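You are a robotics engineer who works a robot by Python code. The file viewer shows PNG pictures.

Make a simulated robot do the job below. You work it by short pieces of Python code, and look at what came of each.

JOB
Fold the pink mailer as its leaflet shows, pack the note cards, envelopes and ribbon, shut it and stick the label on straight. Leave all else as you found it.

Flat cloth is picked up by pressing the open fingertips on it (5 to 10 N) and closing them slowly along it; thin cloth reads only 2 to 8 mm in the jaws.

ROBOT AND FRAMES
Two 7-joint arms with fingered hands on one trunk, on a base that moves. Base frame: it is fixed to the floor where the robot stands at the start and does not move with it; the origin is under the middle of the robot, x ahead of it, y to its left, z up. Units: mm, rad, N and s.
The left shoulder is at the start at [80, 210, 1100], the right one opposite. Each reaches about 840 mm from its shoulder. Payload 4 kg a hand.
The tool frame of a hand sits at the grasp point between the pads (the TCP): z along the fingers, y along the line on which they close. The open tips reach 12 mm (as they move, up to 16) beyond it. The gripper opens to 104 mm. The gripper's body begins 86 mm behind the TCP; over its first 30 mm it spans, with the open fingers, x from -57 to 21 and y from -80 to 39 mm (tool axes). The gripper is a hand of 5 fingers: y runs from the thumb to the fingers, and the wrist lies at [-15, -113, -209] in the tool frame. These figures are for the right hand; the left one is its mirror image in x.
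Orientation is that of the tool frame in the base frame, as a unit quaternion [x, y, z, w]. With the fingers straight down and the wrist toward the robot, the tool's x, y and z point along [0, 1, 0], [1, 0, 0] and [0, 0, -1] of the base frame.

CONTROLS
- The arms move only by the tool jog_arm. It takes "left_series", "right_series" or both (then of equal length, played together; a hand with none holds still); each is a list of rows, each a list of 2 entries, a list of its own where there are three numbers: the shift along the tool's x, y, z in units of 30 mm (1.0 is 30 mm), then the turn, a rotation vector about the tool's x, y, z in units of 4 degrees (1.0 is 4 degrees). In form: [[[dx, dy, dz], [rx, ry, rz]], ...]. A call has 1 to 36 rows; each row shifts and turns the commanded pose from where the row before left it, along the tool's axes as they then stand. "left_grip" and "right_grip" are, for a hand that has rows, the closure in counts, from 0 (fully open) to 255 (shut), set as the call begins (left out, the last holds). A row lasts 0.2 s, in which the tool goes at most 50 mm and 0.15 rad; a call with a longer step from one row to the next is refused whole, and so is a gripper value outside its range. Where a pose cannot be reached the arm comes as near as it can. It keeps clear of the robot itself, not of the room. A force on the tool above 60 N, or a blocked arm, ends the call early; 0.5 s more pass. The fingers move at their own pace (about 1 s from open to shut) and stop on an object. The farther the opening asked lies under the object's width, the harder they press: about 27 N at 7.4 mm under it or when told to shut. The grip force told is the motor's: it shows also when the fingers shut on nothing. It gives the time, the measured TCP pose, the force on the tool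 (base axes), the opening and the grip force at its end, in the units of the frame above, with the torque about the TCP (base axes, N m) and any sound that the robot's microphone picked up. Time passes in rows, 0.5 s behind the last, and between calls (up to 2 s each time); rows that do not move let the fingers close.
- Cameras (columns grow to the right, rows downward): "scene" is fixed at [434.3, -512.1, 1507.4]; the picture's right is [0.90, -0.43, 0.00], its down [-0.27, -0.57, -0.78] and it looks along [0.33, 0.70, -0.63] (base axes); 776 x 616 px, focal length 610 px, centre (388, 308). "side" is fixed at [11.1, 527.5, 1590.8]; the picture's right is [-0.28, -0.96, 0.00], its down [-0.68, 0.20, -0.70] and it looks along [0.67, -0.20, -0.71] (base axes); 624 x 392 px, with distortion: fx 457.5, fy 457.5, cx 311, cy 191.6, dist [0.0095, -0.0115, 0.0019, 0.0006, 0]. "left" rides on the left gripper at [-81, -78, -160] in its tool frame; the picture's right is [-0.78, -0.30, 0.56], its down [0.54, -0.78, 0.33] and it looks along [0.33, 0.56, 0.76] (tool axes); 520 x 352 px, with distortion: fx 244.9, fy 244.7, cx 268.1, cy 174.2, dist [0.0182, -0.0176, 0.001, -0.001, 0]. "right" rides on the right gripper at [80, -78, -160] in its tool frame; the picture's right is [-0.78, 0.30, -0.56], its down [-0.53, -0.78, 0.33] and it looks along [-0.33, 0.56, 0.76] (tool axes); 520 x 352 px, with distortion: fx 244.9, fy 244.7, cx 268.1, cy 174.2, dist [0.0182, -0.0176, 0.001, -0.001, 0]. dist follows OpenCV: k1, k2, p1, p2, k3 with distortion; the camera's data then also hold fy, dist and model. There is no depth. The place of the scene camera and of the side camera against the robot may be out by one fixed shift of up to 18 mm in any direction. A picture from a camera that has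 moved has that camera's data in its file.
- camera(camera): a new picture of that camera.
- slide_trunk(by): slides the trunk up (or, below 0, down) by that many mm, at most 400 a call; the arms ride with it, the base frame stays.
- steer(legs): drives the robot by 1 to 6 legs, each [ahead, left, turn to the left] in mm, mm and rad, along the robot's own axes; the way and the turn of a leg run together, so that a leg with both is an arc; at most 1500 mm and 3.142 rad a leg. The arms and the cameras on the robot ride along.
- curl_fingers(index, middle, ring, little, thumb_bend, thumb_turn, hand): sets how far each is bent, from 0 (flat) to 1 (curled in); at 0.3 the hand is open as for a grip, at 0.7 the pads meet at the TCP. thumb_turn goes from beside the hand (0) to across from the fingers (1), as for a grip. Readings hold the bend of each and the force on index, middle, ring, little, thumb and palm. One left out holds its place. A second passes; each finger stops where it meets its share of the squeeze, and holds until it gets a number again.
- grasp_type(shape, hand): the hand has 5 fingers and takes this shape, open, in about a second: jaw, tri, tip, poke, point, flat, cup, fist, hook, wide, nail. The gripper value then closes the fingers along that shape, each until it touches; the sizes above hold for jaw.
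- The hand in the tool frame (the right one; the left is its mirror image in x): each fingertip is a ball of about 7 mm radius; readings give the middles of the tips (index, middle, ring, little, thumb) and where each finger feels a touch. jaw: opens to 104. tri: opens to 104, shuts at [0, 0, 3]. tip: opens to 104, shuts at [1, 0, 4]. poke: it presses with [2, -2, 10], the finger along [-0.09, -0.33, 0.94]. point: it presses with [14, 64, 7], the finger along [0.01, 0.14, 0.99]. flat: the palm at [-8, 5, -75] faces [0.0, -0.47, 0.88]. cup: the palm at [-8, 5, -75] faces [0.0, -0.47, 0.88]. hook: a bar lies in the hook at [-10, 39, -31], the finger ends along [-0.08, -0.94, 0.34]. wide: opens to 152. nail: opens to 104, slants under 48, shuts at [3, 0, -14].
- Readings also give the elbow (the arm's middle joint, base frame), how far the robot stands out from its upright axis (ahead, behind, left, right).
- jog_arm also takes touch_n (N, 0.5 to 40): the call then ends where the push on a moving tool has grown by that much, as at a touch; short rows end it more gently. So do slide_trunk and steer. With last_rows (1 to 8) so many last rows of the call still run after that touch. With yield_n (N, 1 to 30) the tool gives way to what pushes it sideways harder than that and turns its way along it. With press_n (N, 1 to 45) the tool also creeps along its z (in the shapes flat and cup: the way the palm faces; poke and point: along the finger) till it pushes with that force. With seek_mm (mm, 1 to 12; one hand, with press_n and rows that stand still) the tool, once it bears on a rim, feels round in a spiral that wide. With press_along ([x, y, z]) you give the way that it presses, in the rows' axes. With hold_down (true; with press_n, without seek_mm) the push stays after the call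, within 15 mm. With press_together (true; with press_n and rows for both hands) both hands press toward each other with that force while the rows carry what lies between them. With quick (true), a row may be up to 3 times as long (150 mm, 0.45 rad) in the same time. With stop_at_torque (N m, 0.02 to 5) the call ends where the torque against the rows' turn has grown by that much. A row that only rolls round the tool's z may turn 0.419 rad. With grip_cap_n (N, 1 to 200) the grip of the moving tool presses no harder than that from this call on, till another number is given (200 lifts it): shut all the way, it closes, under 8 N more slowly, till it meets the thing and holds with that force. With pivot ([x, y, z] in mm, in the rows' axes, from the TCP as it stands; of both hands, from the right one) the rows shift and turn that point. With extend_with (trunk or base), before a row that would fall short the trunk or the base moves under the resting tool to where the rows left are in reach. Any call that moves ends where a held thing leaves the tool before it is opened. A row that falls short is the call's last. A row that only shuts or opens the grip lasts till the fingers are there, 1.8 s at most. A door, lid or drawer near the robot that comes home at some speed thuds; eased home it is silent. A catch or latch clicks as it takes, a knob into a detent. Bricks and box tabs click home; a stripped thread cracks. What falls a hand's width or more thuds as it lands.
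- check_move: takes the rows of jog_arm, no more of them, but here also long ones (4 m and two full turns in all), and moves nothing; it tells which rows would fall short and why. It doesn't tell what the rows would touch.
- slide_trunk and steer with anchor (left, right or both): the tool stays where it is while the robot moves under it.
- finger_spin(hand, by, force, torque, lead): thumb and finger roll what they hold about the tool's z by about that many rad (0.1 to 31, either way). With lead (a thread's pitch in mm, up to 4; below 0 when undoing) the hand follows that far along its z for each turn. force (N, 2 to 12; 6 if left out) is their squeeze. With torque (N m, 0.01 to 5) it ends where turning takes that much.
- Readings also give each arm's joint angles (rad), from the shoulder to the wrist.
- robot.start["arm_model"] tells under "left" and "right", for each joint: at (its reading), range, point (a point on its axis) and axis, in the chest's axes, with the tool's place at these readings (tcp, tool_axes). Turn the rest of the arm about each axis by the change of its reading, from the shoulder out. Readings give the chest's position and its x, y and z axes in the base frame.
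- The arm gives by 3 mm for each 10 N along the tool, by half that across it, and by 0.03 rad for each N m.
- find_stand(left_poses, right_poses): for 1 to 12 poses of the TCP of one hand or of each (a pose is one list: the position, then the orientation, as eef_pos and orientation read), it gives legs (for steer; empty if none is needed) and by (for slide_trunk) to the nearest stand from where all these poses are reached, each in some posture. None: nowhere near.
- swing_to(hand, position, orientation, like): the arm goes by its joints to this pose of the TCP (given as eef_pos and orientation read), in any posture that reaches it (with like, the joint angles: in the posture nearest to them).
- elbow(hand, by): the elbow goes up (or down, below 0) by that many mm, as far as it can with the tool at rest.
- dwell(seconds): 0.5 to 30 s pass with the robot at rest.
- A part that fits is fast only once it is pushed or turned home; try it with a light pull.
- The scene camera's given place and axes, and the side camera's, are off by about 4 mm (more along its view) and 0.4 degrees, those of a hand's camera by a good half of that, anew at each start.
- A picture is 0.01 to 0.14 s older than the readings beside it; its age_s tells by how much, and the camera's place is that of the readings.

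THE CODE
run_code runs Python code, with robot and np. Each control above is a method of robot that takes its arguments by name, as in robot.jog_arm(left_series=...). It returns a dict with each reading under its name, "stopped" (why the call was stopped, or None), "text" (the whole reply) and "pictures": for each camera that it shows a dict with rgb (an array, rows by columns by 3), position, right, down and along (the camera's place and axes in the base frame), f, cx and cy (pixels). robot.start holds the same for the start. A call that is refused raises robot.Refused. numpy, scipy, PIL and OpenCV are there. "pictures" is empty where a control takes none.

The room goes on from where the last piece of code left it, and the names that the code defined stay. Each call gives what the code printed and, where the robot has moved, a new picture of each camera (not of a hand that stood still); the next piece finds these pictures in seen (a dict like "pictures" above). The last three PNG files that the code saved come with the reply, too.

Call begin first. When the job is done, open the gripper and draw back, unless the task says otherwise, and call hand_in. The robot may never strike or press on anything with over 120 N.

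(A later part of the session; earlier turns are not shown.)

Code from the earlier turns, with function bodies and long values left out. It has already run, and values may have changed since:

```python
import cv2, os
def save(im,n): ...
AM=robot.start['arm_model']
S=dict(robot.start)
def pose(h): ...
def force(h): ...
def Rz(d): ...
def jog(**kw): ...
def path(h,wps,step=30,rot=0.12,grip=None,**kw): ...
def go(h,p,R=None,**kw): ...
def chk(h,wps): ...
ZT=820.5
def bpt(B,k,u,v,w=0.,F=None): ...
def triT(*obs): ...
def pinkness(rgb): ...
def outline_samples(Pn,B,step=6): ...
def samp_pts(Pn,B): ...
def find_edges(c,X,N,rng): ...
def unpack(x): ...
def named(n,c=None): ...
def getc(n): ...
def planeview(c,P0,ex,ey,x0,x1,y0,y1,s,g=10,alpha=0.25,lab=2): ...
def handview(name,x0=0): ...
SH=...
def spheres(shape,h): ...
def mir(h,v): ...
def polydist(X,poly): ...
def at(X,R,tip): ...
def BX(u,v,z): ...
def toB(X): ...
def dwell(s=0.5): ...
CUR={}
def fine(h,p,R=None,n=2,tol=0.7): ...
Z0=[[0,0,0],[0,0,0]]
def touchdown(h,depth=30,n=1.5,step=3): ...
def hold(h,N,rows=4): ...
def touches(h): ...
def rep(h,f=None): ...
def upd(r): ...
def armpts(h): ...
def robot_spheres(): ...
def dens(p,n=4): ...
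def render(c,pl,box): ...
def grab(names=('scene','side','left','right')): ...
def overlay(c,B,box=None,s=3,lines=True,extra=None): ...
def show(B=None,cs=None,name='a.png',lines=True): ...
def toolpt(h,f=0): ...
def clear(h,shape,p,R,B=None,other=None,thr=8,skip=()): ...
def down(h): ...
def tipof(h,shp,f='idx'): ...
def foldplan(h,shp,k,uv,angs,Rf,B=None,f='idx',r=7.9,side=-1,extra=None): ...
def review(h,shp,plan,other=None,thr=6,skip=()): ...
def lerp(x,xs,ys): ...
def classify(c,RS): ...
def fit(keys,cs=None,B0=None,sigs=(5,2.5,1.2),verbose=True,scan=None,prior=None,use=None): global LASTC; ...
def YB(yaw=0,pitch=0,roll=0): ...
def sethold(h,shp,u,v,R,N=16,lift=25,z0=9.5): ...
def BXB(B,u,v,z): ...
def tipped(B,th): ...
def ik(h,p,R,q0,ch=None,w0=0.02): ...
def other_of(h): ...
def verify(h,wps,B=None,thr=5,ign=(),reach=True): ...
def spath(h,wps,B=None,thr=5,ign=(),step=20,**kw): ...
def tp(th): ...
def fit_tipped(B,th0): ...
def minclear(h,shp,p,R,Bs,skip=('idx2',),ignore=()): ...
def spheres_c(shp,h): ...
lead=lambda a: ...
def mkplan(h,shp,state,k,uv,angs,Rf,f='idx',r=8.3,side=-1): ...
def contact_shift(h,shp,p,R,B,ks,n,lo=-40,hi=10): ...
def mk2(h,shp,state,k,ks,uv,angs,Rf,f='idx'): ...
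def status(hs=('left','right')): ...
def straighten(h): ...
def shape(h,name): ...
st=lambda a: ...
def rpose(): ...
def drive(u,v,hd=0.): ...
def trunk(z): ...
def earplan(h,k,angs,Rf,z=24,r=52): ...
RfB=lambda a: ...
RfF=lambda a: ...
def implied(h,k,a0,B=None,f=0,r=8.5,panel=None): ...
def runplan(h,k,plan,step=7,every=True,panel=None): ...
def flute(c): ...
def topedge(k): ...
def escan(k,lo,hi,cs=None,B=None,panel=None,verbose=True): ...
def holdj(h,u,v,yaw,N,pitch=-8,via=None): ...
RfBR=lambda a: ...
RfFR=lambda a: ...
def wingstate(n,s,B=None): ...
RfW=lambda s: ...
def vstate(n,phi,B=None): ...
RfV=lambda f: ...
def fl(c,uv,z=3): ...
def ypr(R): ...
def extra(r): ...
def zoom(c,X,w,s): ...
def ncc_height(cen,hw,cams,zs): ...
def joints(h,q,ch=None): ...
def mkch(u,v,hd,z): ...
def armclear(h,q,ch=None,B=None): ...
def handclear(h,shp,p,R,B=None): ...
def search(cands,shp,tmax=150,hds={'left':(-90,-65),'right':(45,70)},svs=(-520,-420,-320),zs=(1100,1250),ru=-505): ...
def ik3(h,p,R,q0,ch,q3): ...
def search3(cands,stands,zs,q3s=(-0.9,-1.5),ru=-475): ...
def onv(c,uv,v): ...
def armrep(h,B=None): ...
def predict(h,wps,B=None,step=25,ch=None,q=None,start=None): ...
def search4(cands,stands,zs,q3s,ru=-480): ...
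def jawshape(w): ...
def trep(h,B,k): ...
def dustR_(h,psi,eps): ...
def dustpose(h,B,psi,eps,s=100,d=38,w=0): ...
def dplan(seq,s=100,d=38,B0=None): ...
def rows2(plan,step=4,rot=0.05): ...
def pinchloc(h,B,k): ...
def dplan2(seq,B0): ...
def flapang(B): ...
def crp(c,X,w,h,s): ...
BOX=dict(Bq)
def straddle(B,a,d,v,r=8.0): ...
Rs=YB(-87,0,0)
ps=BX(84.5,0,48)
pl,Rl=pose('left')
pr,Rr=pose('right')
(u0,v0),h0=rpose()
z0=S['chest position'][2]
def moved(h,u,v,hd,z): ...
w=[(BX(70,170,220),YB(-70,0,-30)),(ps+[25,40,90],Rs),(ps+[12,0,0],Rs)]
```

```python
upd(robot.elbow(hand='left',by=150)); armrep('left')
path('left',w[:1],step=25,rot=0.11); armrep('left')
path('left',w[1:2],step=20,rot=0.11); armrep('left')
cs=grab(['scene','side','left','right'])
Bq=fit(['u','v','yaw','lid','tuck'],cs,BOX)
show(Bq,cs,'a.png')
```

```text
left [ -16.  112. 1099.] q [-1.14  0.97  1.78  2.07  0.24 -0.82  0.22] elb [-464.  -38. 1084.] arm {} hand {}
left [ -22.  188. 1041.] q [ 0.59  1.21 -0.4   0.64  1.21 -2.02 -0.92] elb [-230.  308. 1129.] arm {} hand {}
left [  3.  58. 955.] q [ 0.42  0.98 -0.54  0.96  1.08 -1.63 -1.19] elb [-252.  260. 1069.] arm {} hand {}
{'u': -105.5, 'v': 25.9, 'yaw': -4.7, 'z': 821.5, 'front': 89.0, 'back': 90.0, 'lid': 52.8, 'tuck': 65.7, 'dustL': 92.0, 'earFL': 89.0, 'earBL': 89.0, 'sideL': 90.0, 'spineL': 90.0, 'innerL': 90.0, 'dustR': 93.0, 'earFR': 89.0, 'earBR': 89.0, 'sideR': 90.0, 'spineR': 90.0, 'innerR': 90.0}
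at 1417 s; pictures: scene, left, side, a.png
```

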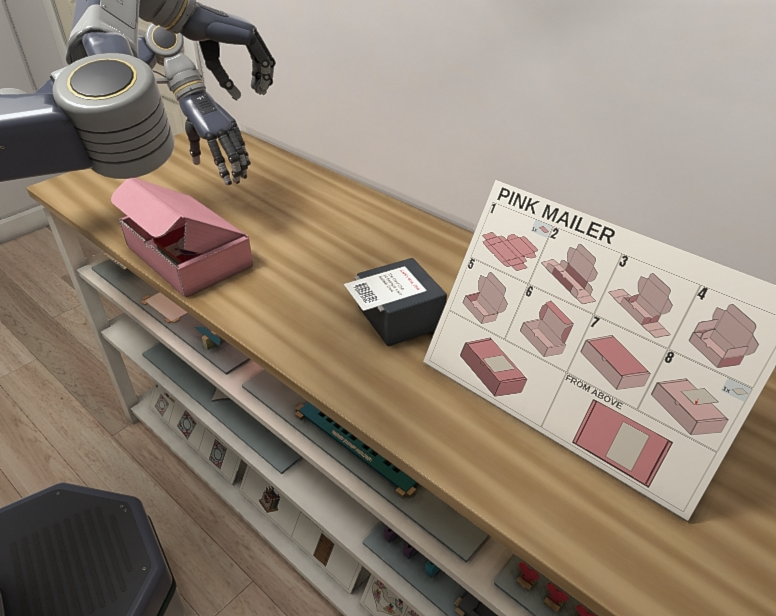

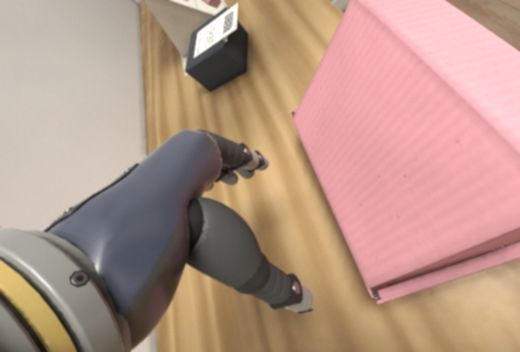

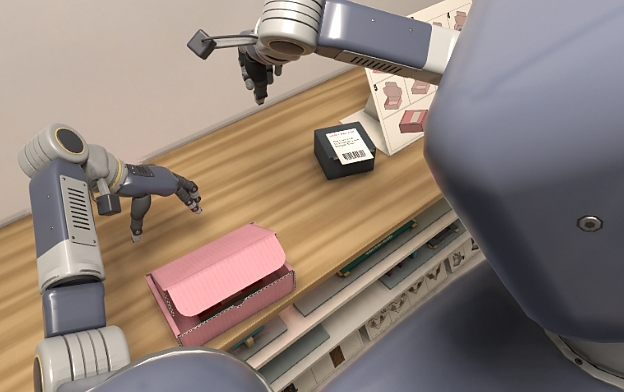

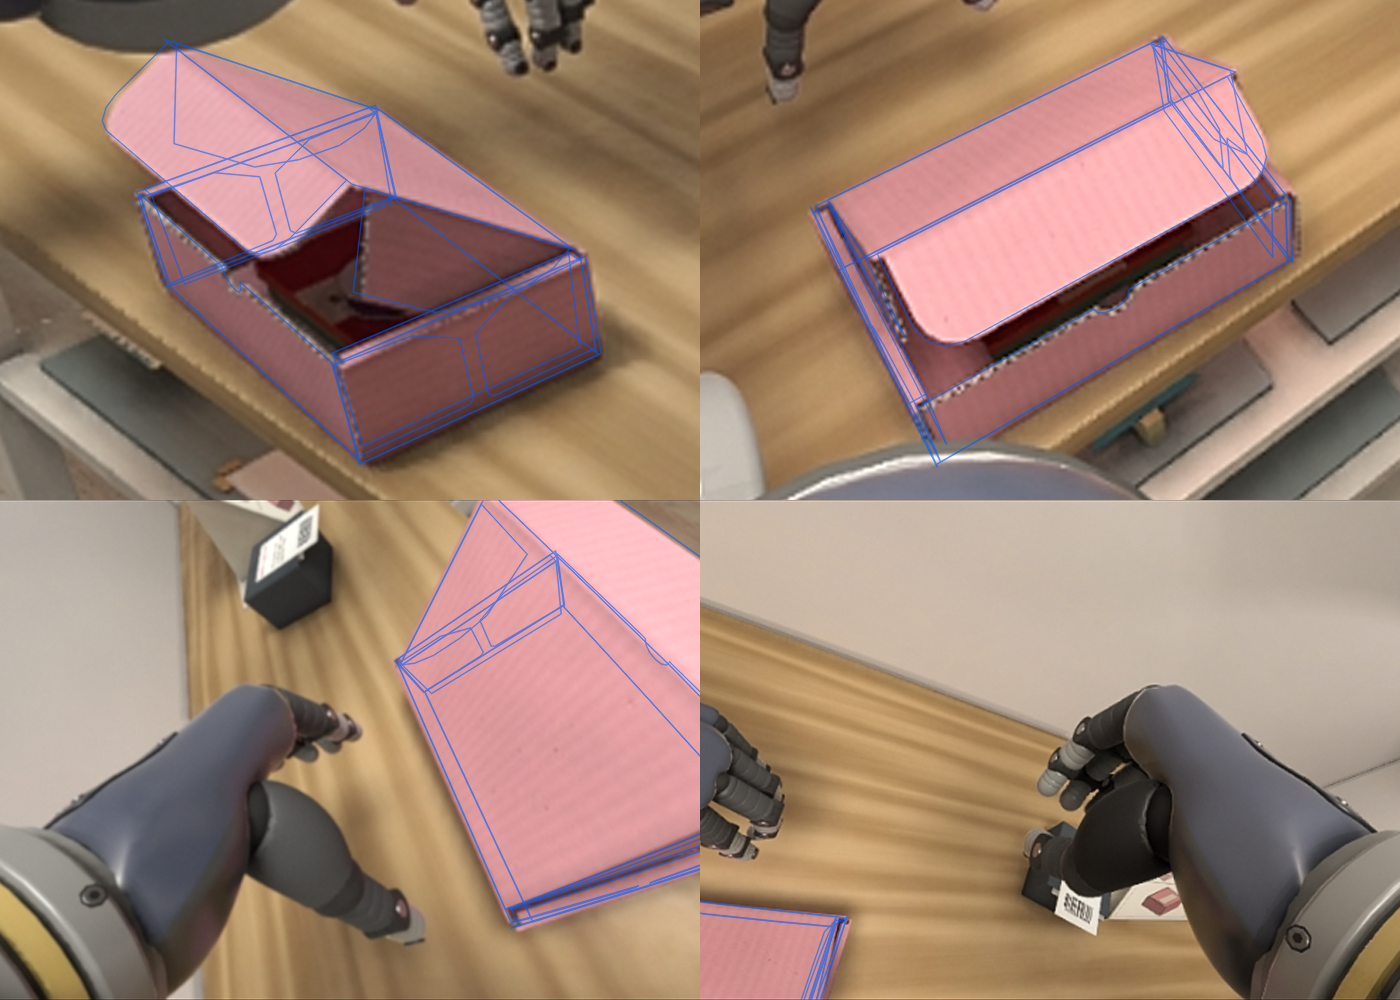

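```python
BOX.update(Bq)
Rs=YB(-87,0,0); ps=BX(85.5,0,47)
spath('left',[(ps+[14,0,30],Rs),(ps+[10,0,0],Rs)],BOX,thr=5,step=12)
go('left',ps,Rs,step=3); rep('left'); armrep('left')
SH['jaw36']={k:(np.array(SH['jaw30'][k],float)*0.7+np.array(SH['jaw50'][k],float)*0.3).tolist() for k in SH['jaw30']}
CUR['right']='jaw36'
p_,R_,L,pit=straddle(dict(BOX,tuck=67),17,33,0)
print(L,pit)
w=[(p_+[-30,-60,110],R_),(p_+[-5,0,40],R_),(p_+[0,0,10],R_)]
print(verify('right',w,BOX,thr=4)); predict('right',w)
```

```text
left idx [ 82.2 -59.2  42.5] thb [82.5 58.7 43.5] F [ 1.3  0.8 -0.2] ff [0.4, 0.0, 0.0, 0.0, 0.3, 0.0] touch [[-14.6, 50.2, -18.5], None, None, None, [-9.3, -53.9, -18.5]]
left [-20.  19. 866.] q [ 0.35  0.82 -0.57  0.92  1.01 -1.44 -1.26] elb [-281.  241. 1034.] arm {'box': 53.7} hand {'table': 35.4, 'tiptable': 35.4}
51.29123340767207 6.185455220666231
True
pred {'err': -0.0, 'margin': 21} q [-0.09  1.   -1.29  1.62  0.25 -1.63  1.25] elb [-351. -255. 1083.]
at 1423 s; pictures: scene, left, side
```

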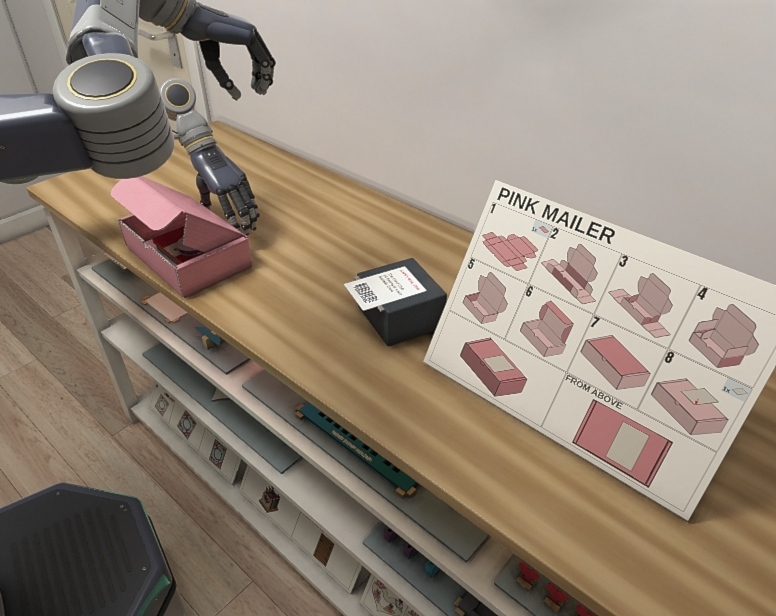

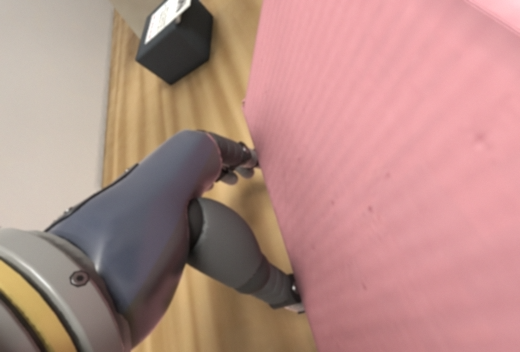

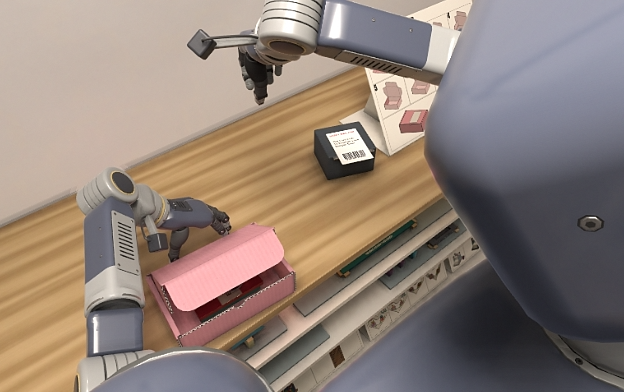

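```python
path('right',w,step=22,rot=0.1,grip=166)
rep('right'); rep('left'); armrep('right'); print(S['right_gripper_width'])
cs=grab(['scene','side','left','right'])
Bq=fit(['u','v','yaw','lid','tuck'],cs,BOX)
show(Bq,cs,'a.png')
trep('right',Bq,'lid'); trep('right',Bq,'tuck')
```

```text
right idx [-19.3   6.9 154.4] thb [-71.1   1.3 149.4] F [ 0.2 -0.3 -0.4] ff [0.2, 0.2, 0.0, 0.0, 0.6, 0.0] touch [None, None, None, None, [0.8, -25.6, 11.1]]
left idx [ 83.  -58.6  43.9] thb [82.6 58.5 43.8] F [ 0.1  0.1 -0.3] ff [0.1, 0.0, 0.0, 0.1, 0.0, 0.0] touch None
right [-150.   31.  976.] q [-0.05  1.3  -1.61  1.61  0.55 -1.5   1.54] elb [-313. -274. 1177.] arm {} hand {}
34.2
{'u': -108.8, 'v': 25.1, 'yaw': -4.3, 'z': 821.5, 'front': 89.0, 'back': 90.0, 'lid': 48.3, 'tuck': 67.6, 'dustL': 92.0, 'earFL': 89.0, 'earBL': 89.0, 'sideL': 90.0, 'spineL': 90.0, 'innerL': 90.0, 'dustR': 93.0, 'earFR': 89.0, 'earBR': 89.0, 'sideR': 90.0, 'spineR': 90.0, 'innerR': 90.0}
[[261.0, 8.0, -9.0], [260.0, -8.0, -8.0], [296.0, 3.0, 30.0]] F [ 0.2 -0.3 -0.4] ff [0.2, 0.2, 0.0, 0.0, 0.6, 0.0] w 34.2
[[261.0, 8.0, 9.0], [261.0, -8.0, 10.0], [310.0, 3.0, -9.0]] F [ 0.2 -0.3 -0.4] ff [0.2, 0.2, 0.0, 0.0, 0.6, 0.0] w 34.2
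at 1429 s; pictures: scene, right, side, a.png
```

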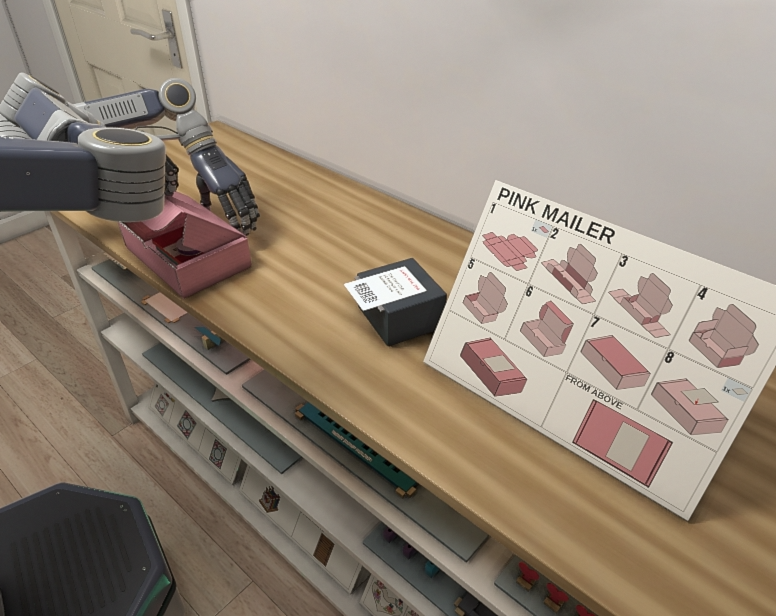

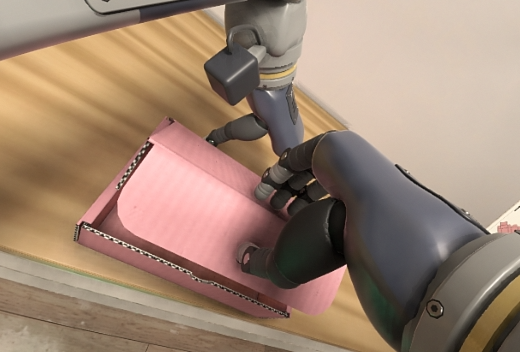

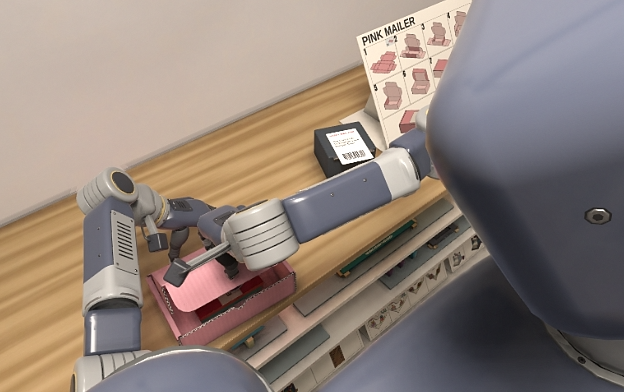

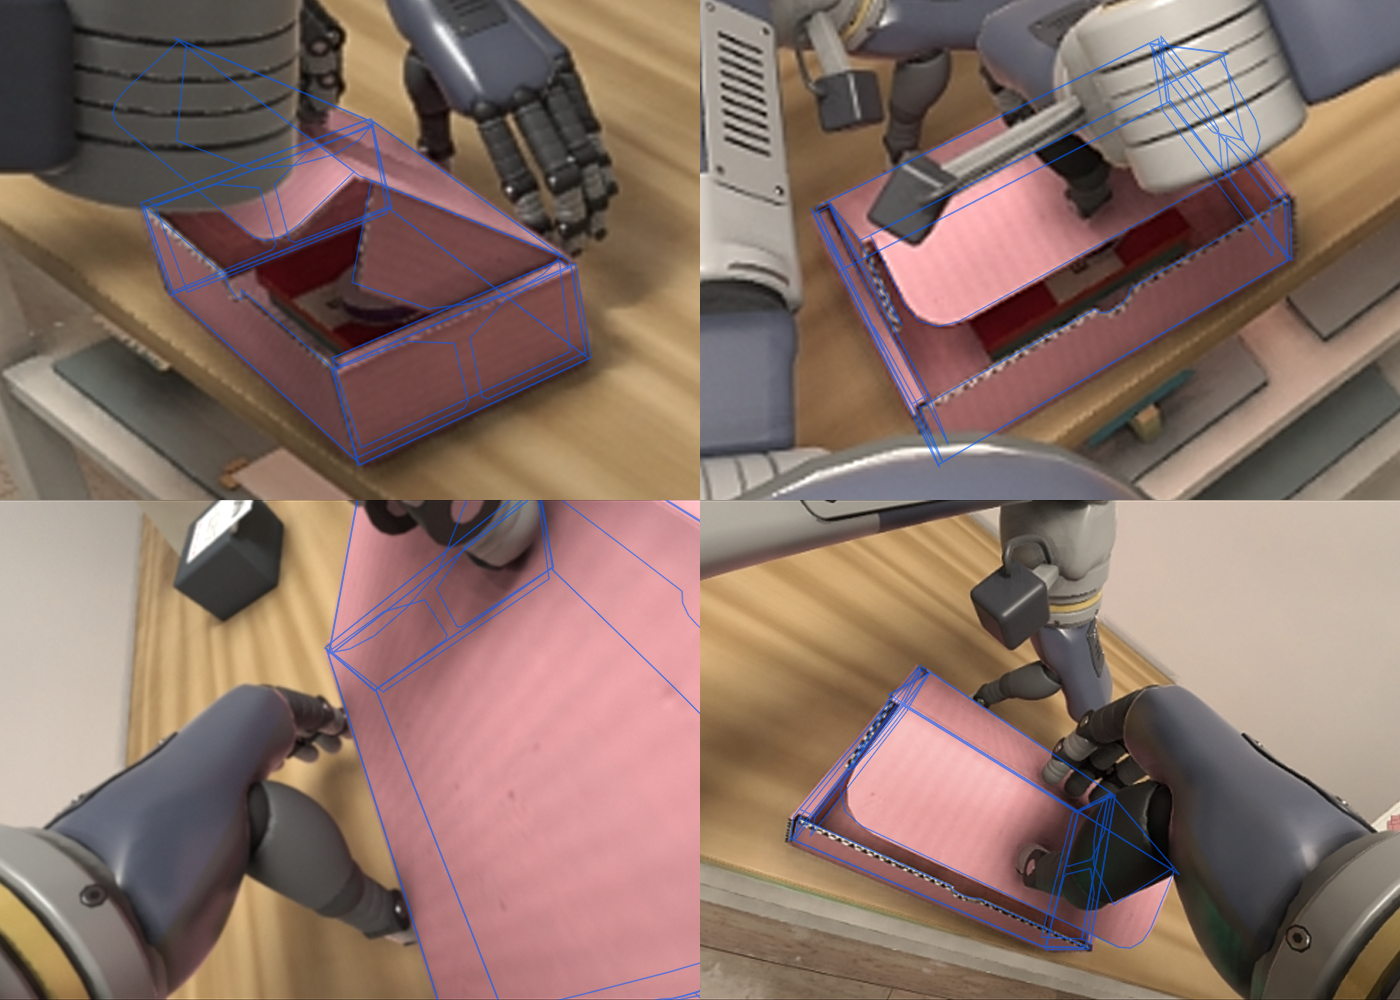

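```python
BOX.update(Bq); BOX['u']+=1.5
for th,ph,a,d in ((52,73,15,35),(55,81,16,35),(58,89,17,35),(61,96,18,36),(63,102,19,36)):
    Bt=dict(BOX,lid=th,tuck=ph)
    p_,R_,L,pit=straddle(Bt,a,d,0,r=7.6)
    for k in range(2):
        r=go('right',p_,R_,step=3,rot=0.04)
        if not r['stopped']: break
    print(th,ph,round(L,1),round(pit,1),end=' '); trep('right',Bt,'tuck'); print('     left F',force('left').round(1),S['left_finger forces'])
    if np.linalg.norm(force('right'))>15: break
cs=grab(['scene','side','left','right'])
Bq=fit(['u','v','yaw','lid','tuck'],cs,Bt)
show(Bq,cs,'a.png')
print('tip',[ (Rz(-Bq['yaw'])@(bpt(Bq,'tuck',330.4,0)-[Bq['u'],Bq['v'],ZT])).round(1)])
trep('right',Bq,'lid'); trep('right',Bq,'tuck')
```

```text
52 73 50.7 12.1 [[263.0, 4.0, 13.0], [264.0, -12.0, 14.0], [311.0, -1.0, -8.0]] F [-0.2 -0.1  1.3] ff [0.1, 0.1, 0.0, 0.0, 1.2, 0.0] w 36.7
     left F [-0.3 -0.3  0. ] [0.1, 0.1, 0.1, 0.0, 0.0, 0.0]
55 81 50.2 19.7 [[264.0, 6.0, 16.0], [264.0, -10.0, 17.0], [309.0, 0.0, -7.0]] F [-1.3 -1.   1.8] ff [0.1, 0.0, 0.1, 0.0, 2.1, 0.0] w 36.4
     left F [-0.6  0.5  0.2] [0.1, 0.0, 0.1, 0.1, 0.1, 0.1]
58 89 49.4 27.3 [[266.0, 6.0, 15.0], [266.0, -10.0, 16.0], [310.0, -0.0, -11.0]] F [-1.6  0.   1.5] ff [0.0, 0.1, 0.0, 0.1, 2.2, 0.0] w 34.3
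     left F [ 0.4 -0.4 -0.7] [0.3, 0.0, 0.1, 0.0, 0.1, 0.0]
61 96 49.3 34.8 [[267.0, 5.0, 19.0], [267.0, -11.0, 20.0], [311.0, 0.0, -8.0]] F [-2.5 -0.6  2.2] ff [0.1, 0.0, 0.0, 0.0, 3.7, 0.1] w 35.1
     left F [ 1.3 -0.4  0. ] [0.8, 0.0, 0.1, 0.1, 0.8, 0.1]
63 102 48.3 39.9 [[270.0, 7.0, 20.0], [271.0, -9.0, 21.0], [311.0, 1.0, -9.0]] F [-2.9  0.1  1.4] ff [0.1, 0.1, 0.0, 0.0, 3.5, 0.2] w 35.1
     left F [2.5 0.5 0.3] [1.5, 0.0, 0.0, 0.1, 1.0, 0.0]
{'u': -107.0, 'v': 25.2, 'yaw': -4.2, 'z': 821.5, 'front': 89.0, 'back': 90.0, 'lid': 65.2, 'tuck': 95.5, 'dustL': 92.0, 'earFL': 89.0, 'earBL': 89.0, 'sideL': 90.0, 'spineL': 90.0, 'innerL': 90.0, 'dustR': 93.0, 'earFR': 89.0, 'earBR': 89.0, 'sideR': 90.0, 'spineR': 90.0, 'innerR': 90.0}
tip [array([-72.7,  -0. ,  69.6])]
[[255.0, 7.0, -12.0], [254.0, -9.0, -12.0], [277.0, 1.0, 33.0]] F [-2.9  0.1  1.4] ff [0.1, 0.1, 0.0, 0.0, 3.5, 0.2] w 35.1
[[264.0, 7.0, 20.0], [264.0, -9.0, 21.0], [306.0, 1.0, -6.0]] F [-2.9  0.1  1.4] ff [0.1, 0.1, 0.0, 0.0, 3.5, 0.2] w 35.1
at 1442 s; pictures: scene, right, left, side, a.png
```

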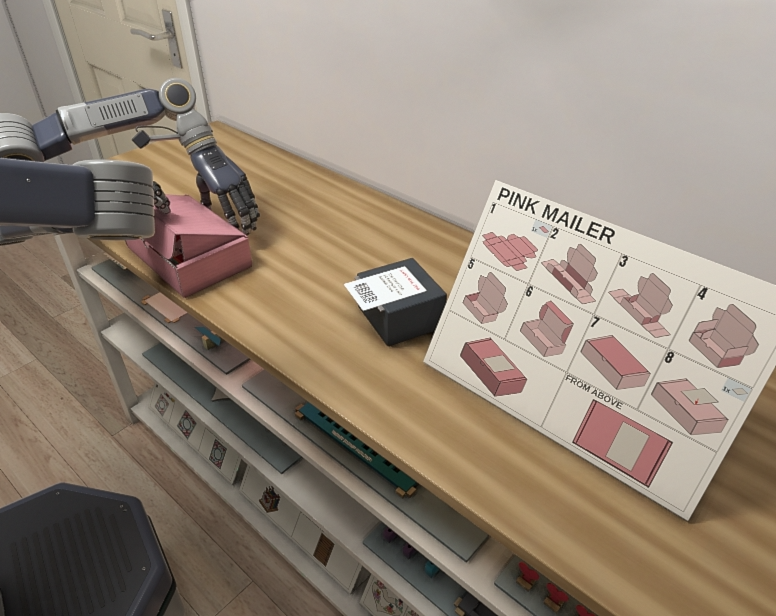

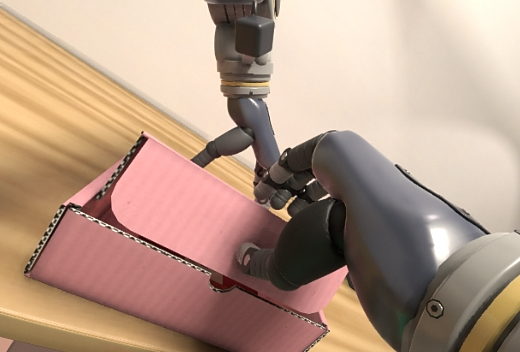

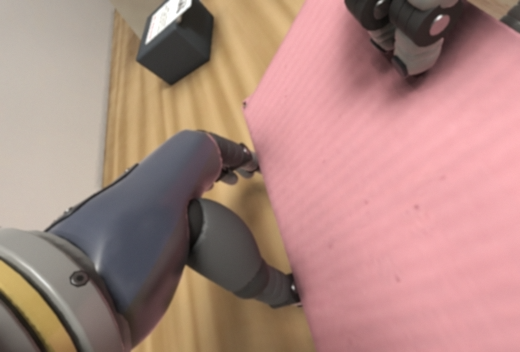

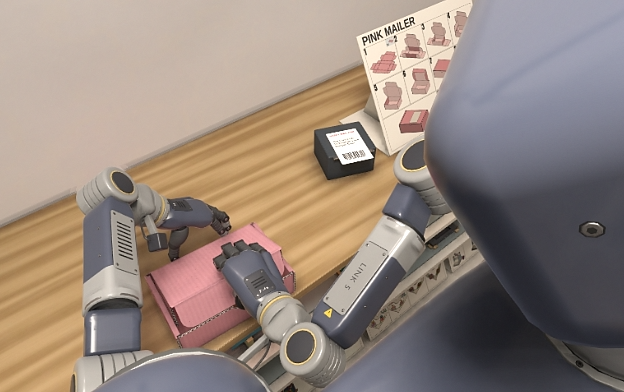

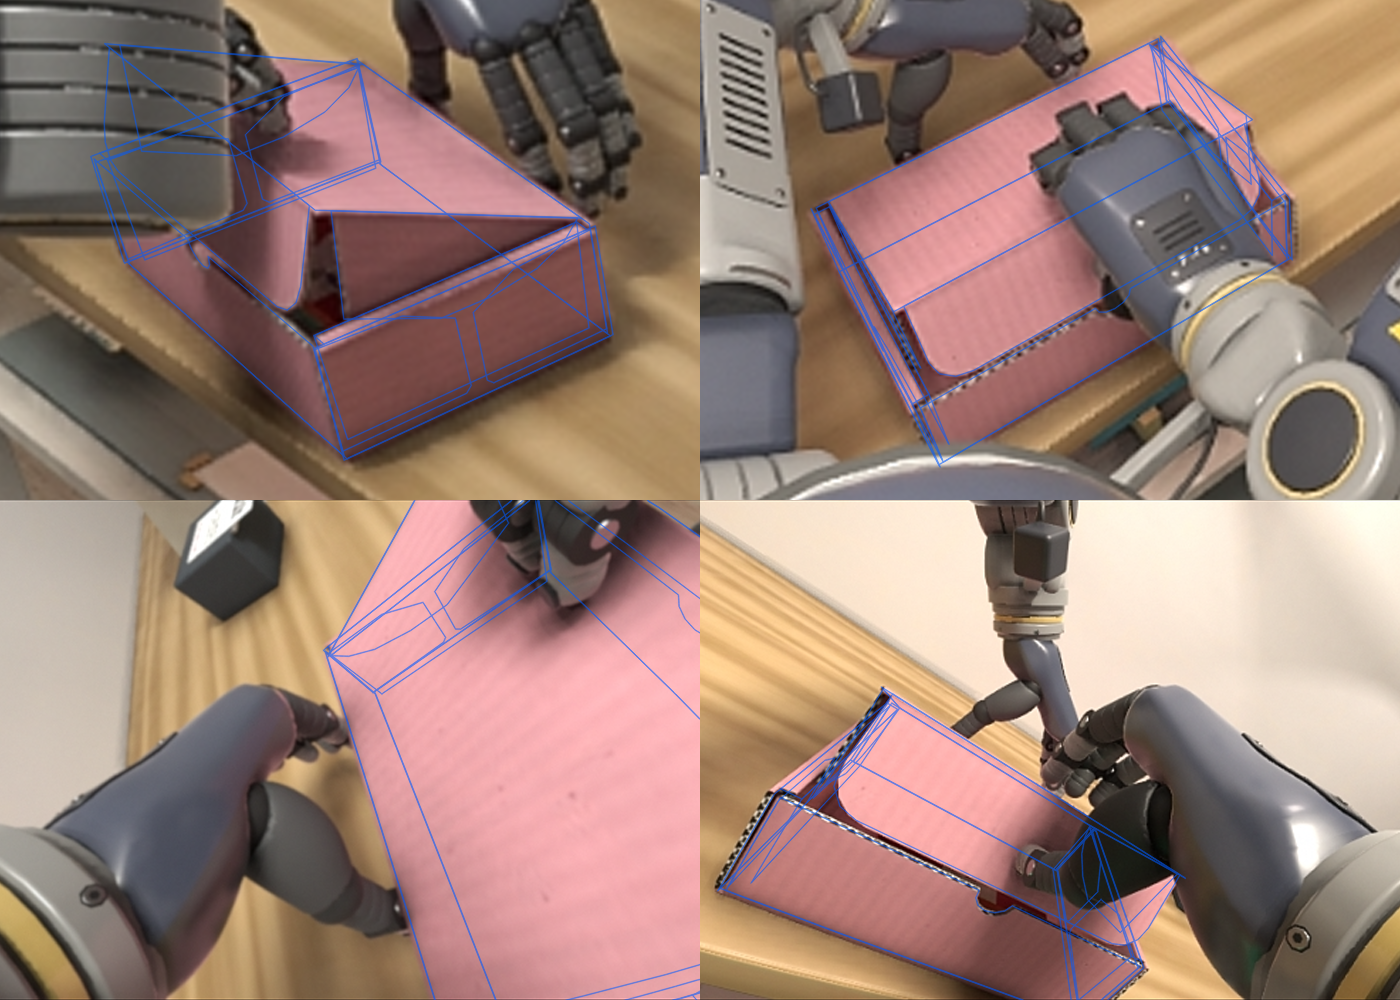

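```python
BOX.update(Bq)
p,R=pose('right')
go('right',p+Rz(BOX['yaw'])@np.array([5,0,0.5]),R,step=2)
rep('right'); print('     left F',force('left').round(1),S['left_finger forces'])
cs=grab(['scene','side','left','right'])
Bq=fit(['u','v','yaw','lid','tuck'],cs,dict(BOX,tuck=101))
def tiprep(Bq): print('tip',(Rz(-Bq['yaw'])@(bpt(Bq,'tuck',330.4,0)-[Bq['u'],Bq['v'],ZT])).round(1))
tiprep(Bq)
def look(name='b.png'):
    X=BX(-70,0,66)
    a=crp(cs[0],BX(-68,-85,66),70,50,10); b=crp(cs[1],BX(-68,80,66),70,50,10); c=crp(cs[3],BX(-68,50,66),175,125,4); d=crp(cs[3],BX(-68,-60,66),175,125,4)
    ims=[cv2.resize(np.asarray(i),(700,500)) for i in (a,b,c,d)]
    save(np.vstack([np.hstack(ims[:2]),np.hstack(ims[2:])]),name)
show(Bq,cs,'a.png'); look()
```

```text
right idx [-26.3   5.  125.1] thb [-66.2  -0.7  91.9] F [-4.6  0.7  1.2] ff [0.1, 0.0, 0.1, 0.0, 4.5, 0.1] touch [None, None, None, None, [0.0, -23.5, 7.8]]
     left F [ 3.4 -1.1  0.3] [2.0, 0.0, 0.0, 0.0, 1.3, 0.1]
{'u': -106.7, 'v': 25.7, 'yaw': -4.6, 'z': 821.5, 'front': 89.0, 'back': 90.0, 'lid': 63.9, 'tuck': 104.1, 'dustL': 92.0, 'earFL': 89.0, 'earBL': 89.0, 'sideL': 90.0, 'spineL': 90.0, 'innerL': 90.0, 'dustR': 93.0, 'earFR': 89.0, 'earBR': 89.0, 'sideR': 90.0, 'spineR': 90.0, 'innerR': 90.0}
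tip [-64.4  -0.   70.4]
at 1447 s; pictures: scene, right, side, a.png, b.png
```

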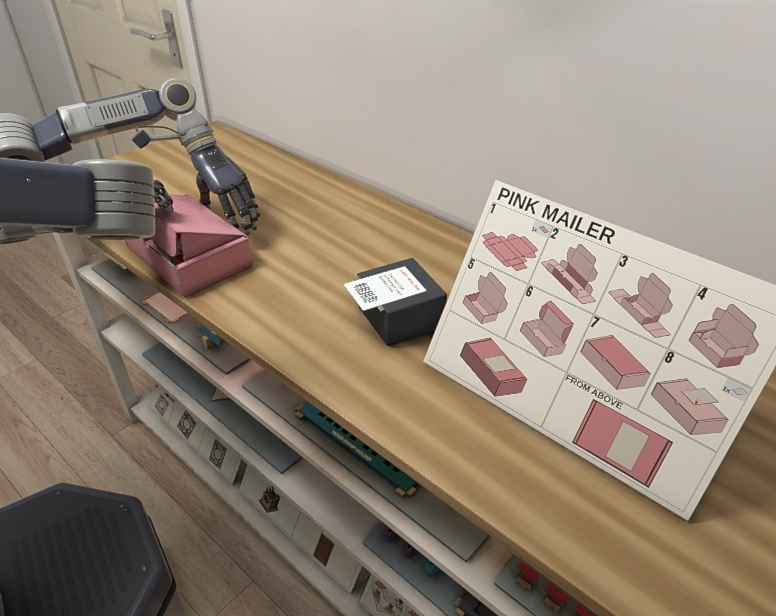

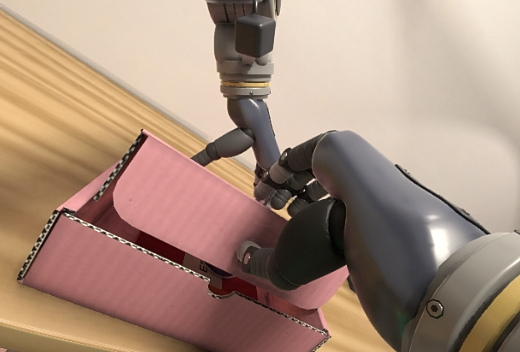

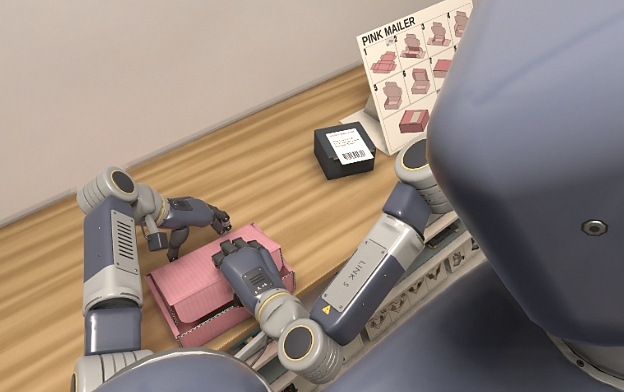

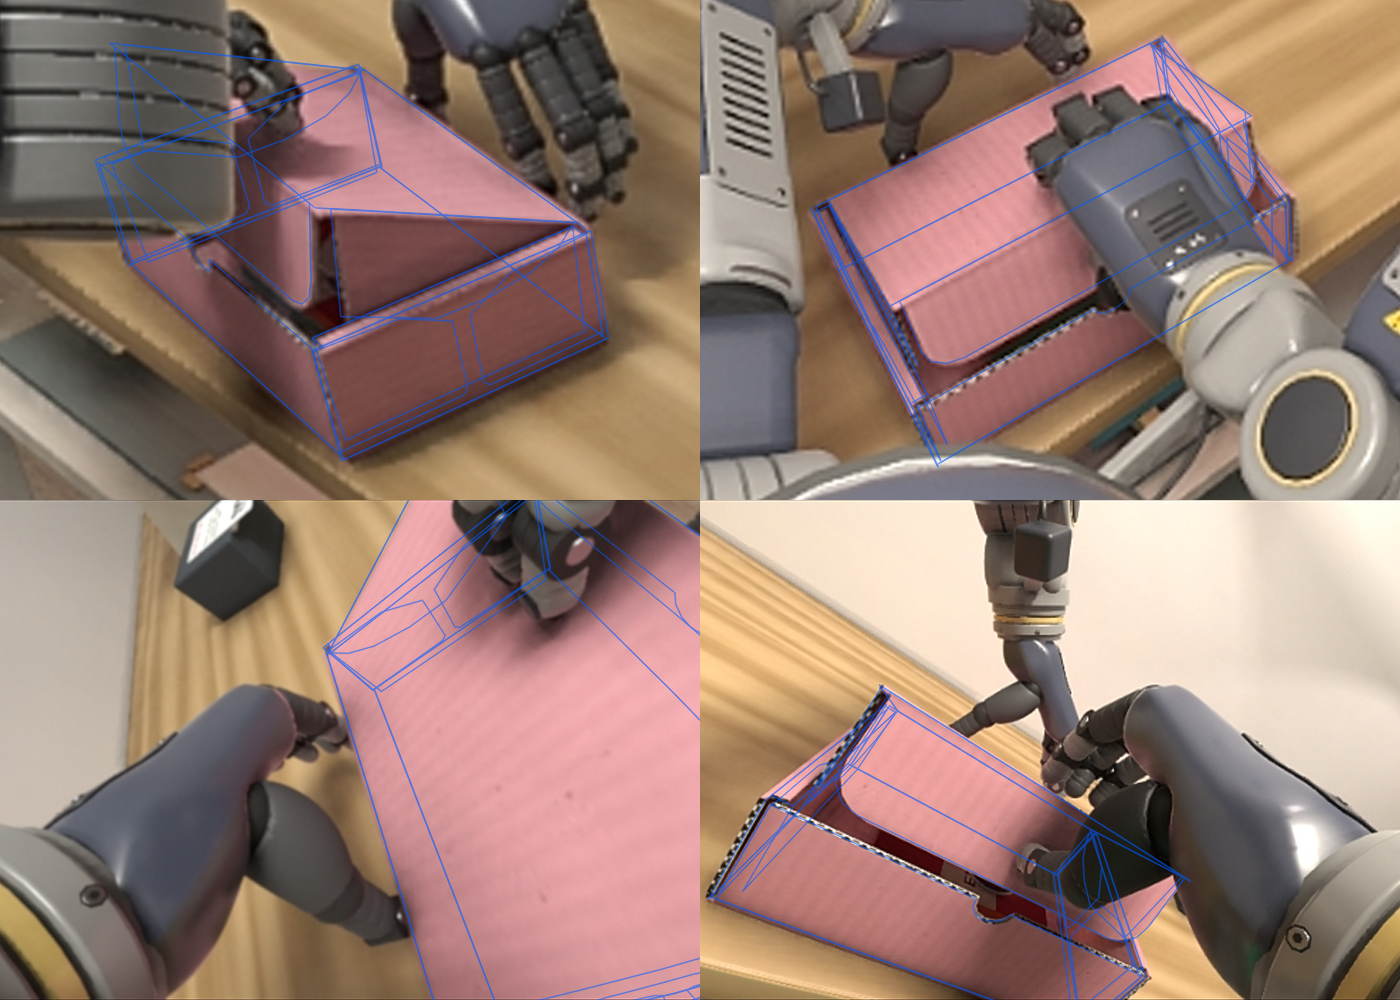

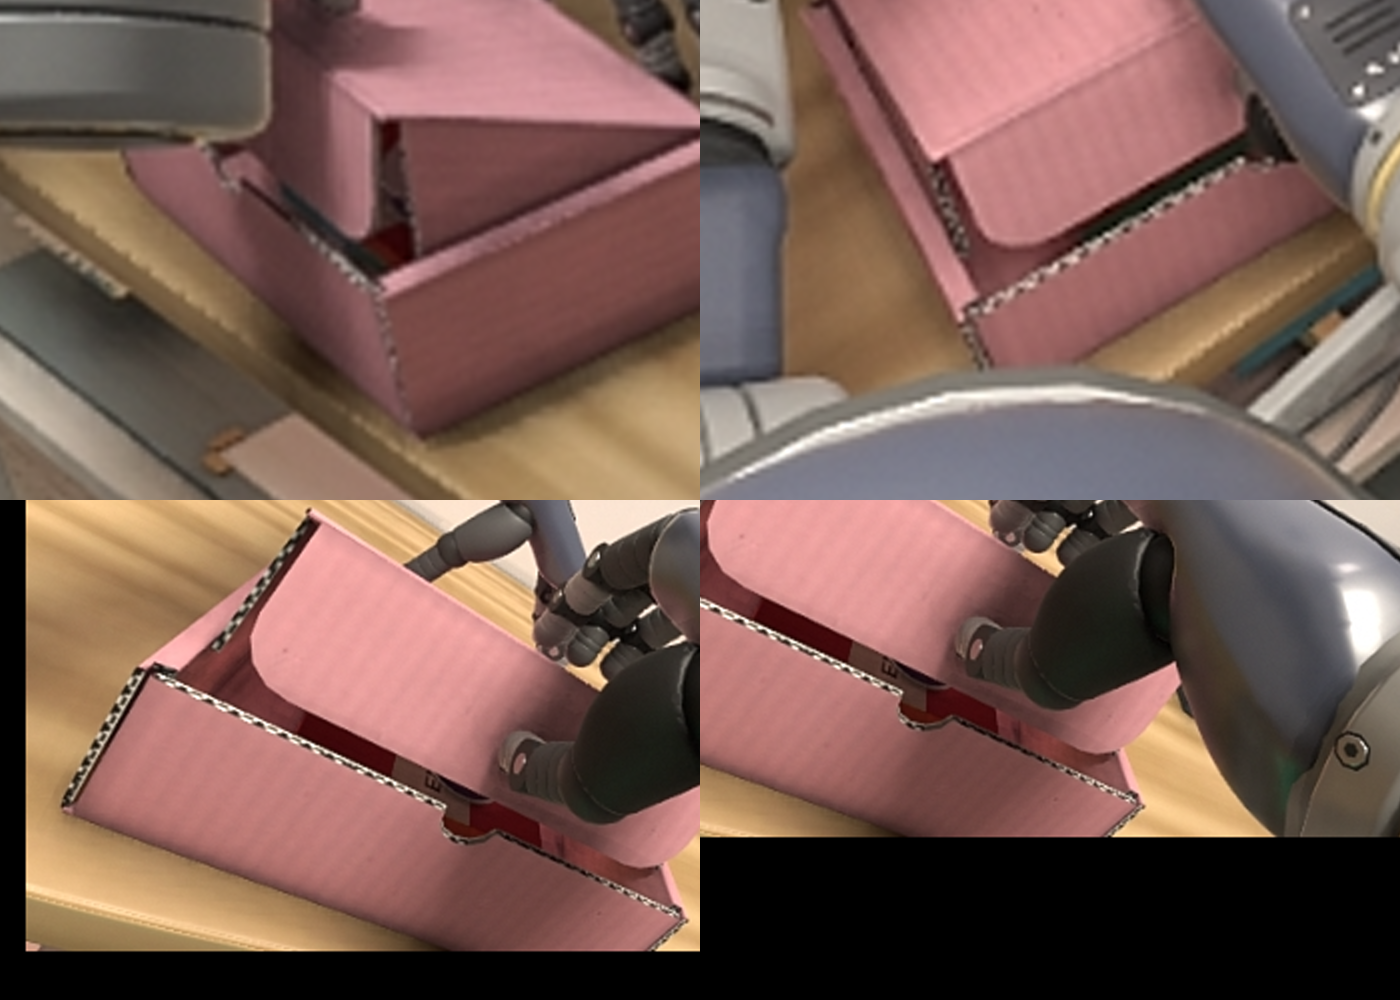

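```python
BOX.update(Bq)
p,R=pose('right')
for du,dz in ((-1.5,-6),(-2.8,-11),(-4.2,-16)):
    for k in range(2):
        r=go('right',p+Rz(BOX['yaw'])@np.array([du,0,dz]),R,step=2)
        if not r['stopped']: break
    rep('right'); print('     left F',force('left').round(1),S['left_finger forces'])
    if force('right')[2]>7: break
cs=grab(['scene','side','left','right'])
Bq=fit(['u','v','yaw','lid','tuck'],cs,dict(BOX,lid=70,tuck=101)); tiprep(Bq)
show(Bq,cs,'a.png'); look()
```

```text
right idx [-26.7   4.3 120.7] thb [-64.5  -1.9  89.5] F [-2.   1.2  1.2] ff [0.0, 0.0, 0.0, 0.0, 2.8, 0.1] touch [None, None, None, None, [-0.7, -21.4, 7.4]]
     left F [ 3.9 -0.3  1.3] [1.8, 0.0, 0.0, 0.0, 1.7, 0.0]
right idx [-28.6   3.1 113.2] thb [-68.6  -3.7  80. ] F [-1.6  0.2  2.2] ff [0.6, 0.4, 0.0, 0.1, 2.0, 0.0] touch [[5.8, 19.5, 6.7], [-10.5, 18.9, 6.9], None, None, [-1.3, -22.6, 7.0]]
     left F [ 2.2 -0.8  0.9] [1.8, 0.0, 0.0, 0.0, 1.0, 0.1]
right idx [-31.    4.7 107.4] thb [-69.3  -1.5  76.8] F [-2.2 -1.8  2. ] ff [1.8, 1.7, 0.5, 0.0, 3.2, 0.0] touch [[6.0, 19.4, 7.2], [-10.9, 19.9, 7.3], [-28.4, 16.7, 2.4], None, [0.3, -21.3, 7.0]]
     left F [ 1.  -1.1  0.2] [1.0, 0.0, 0.1, 0.0, 1.0, 0.1]
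{'u': -107.3, 'v': 26.3, 'yaw': -4.9, 'z': 821.5, 'front': 89.0, 'back': 90.0, 'lid': 70.9, 'tuck': 99.0, 'dustL': 92.0, 'earFL': 89.0, 'earBL': 89.0, 'sideL': 90.0, 'spineL': 90.0, 'innerL': 90.0, 'dustR': 93.0, 'earFR': 89.0, 'earBR': 89.0, 'sideR': 90.0, 'spineR': 90.0, 'innerR': 90.0}
tip [-69.1  -0.   54.4]
at 1456 s; pictures: scene, right, side, a.png, b.png
```

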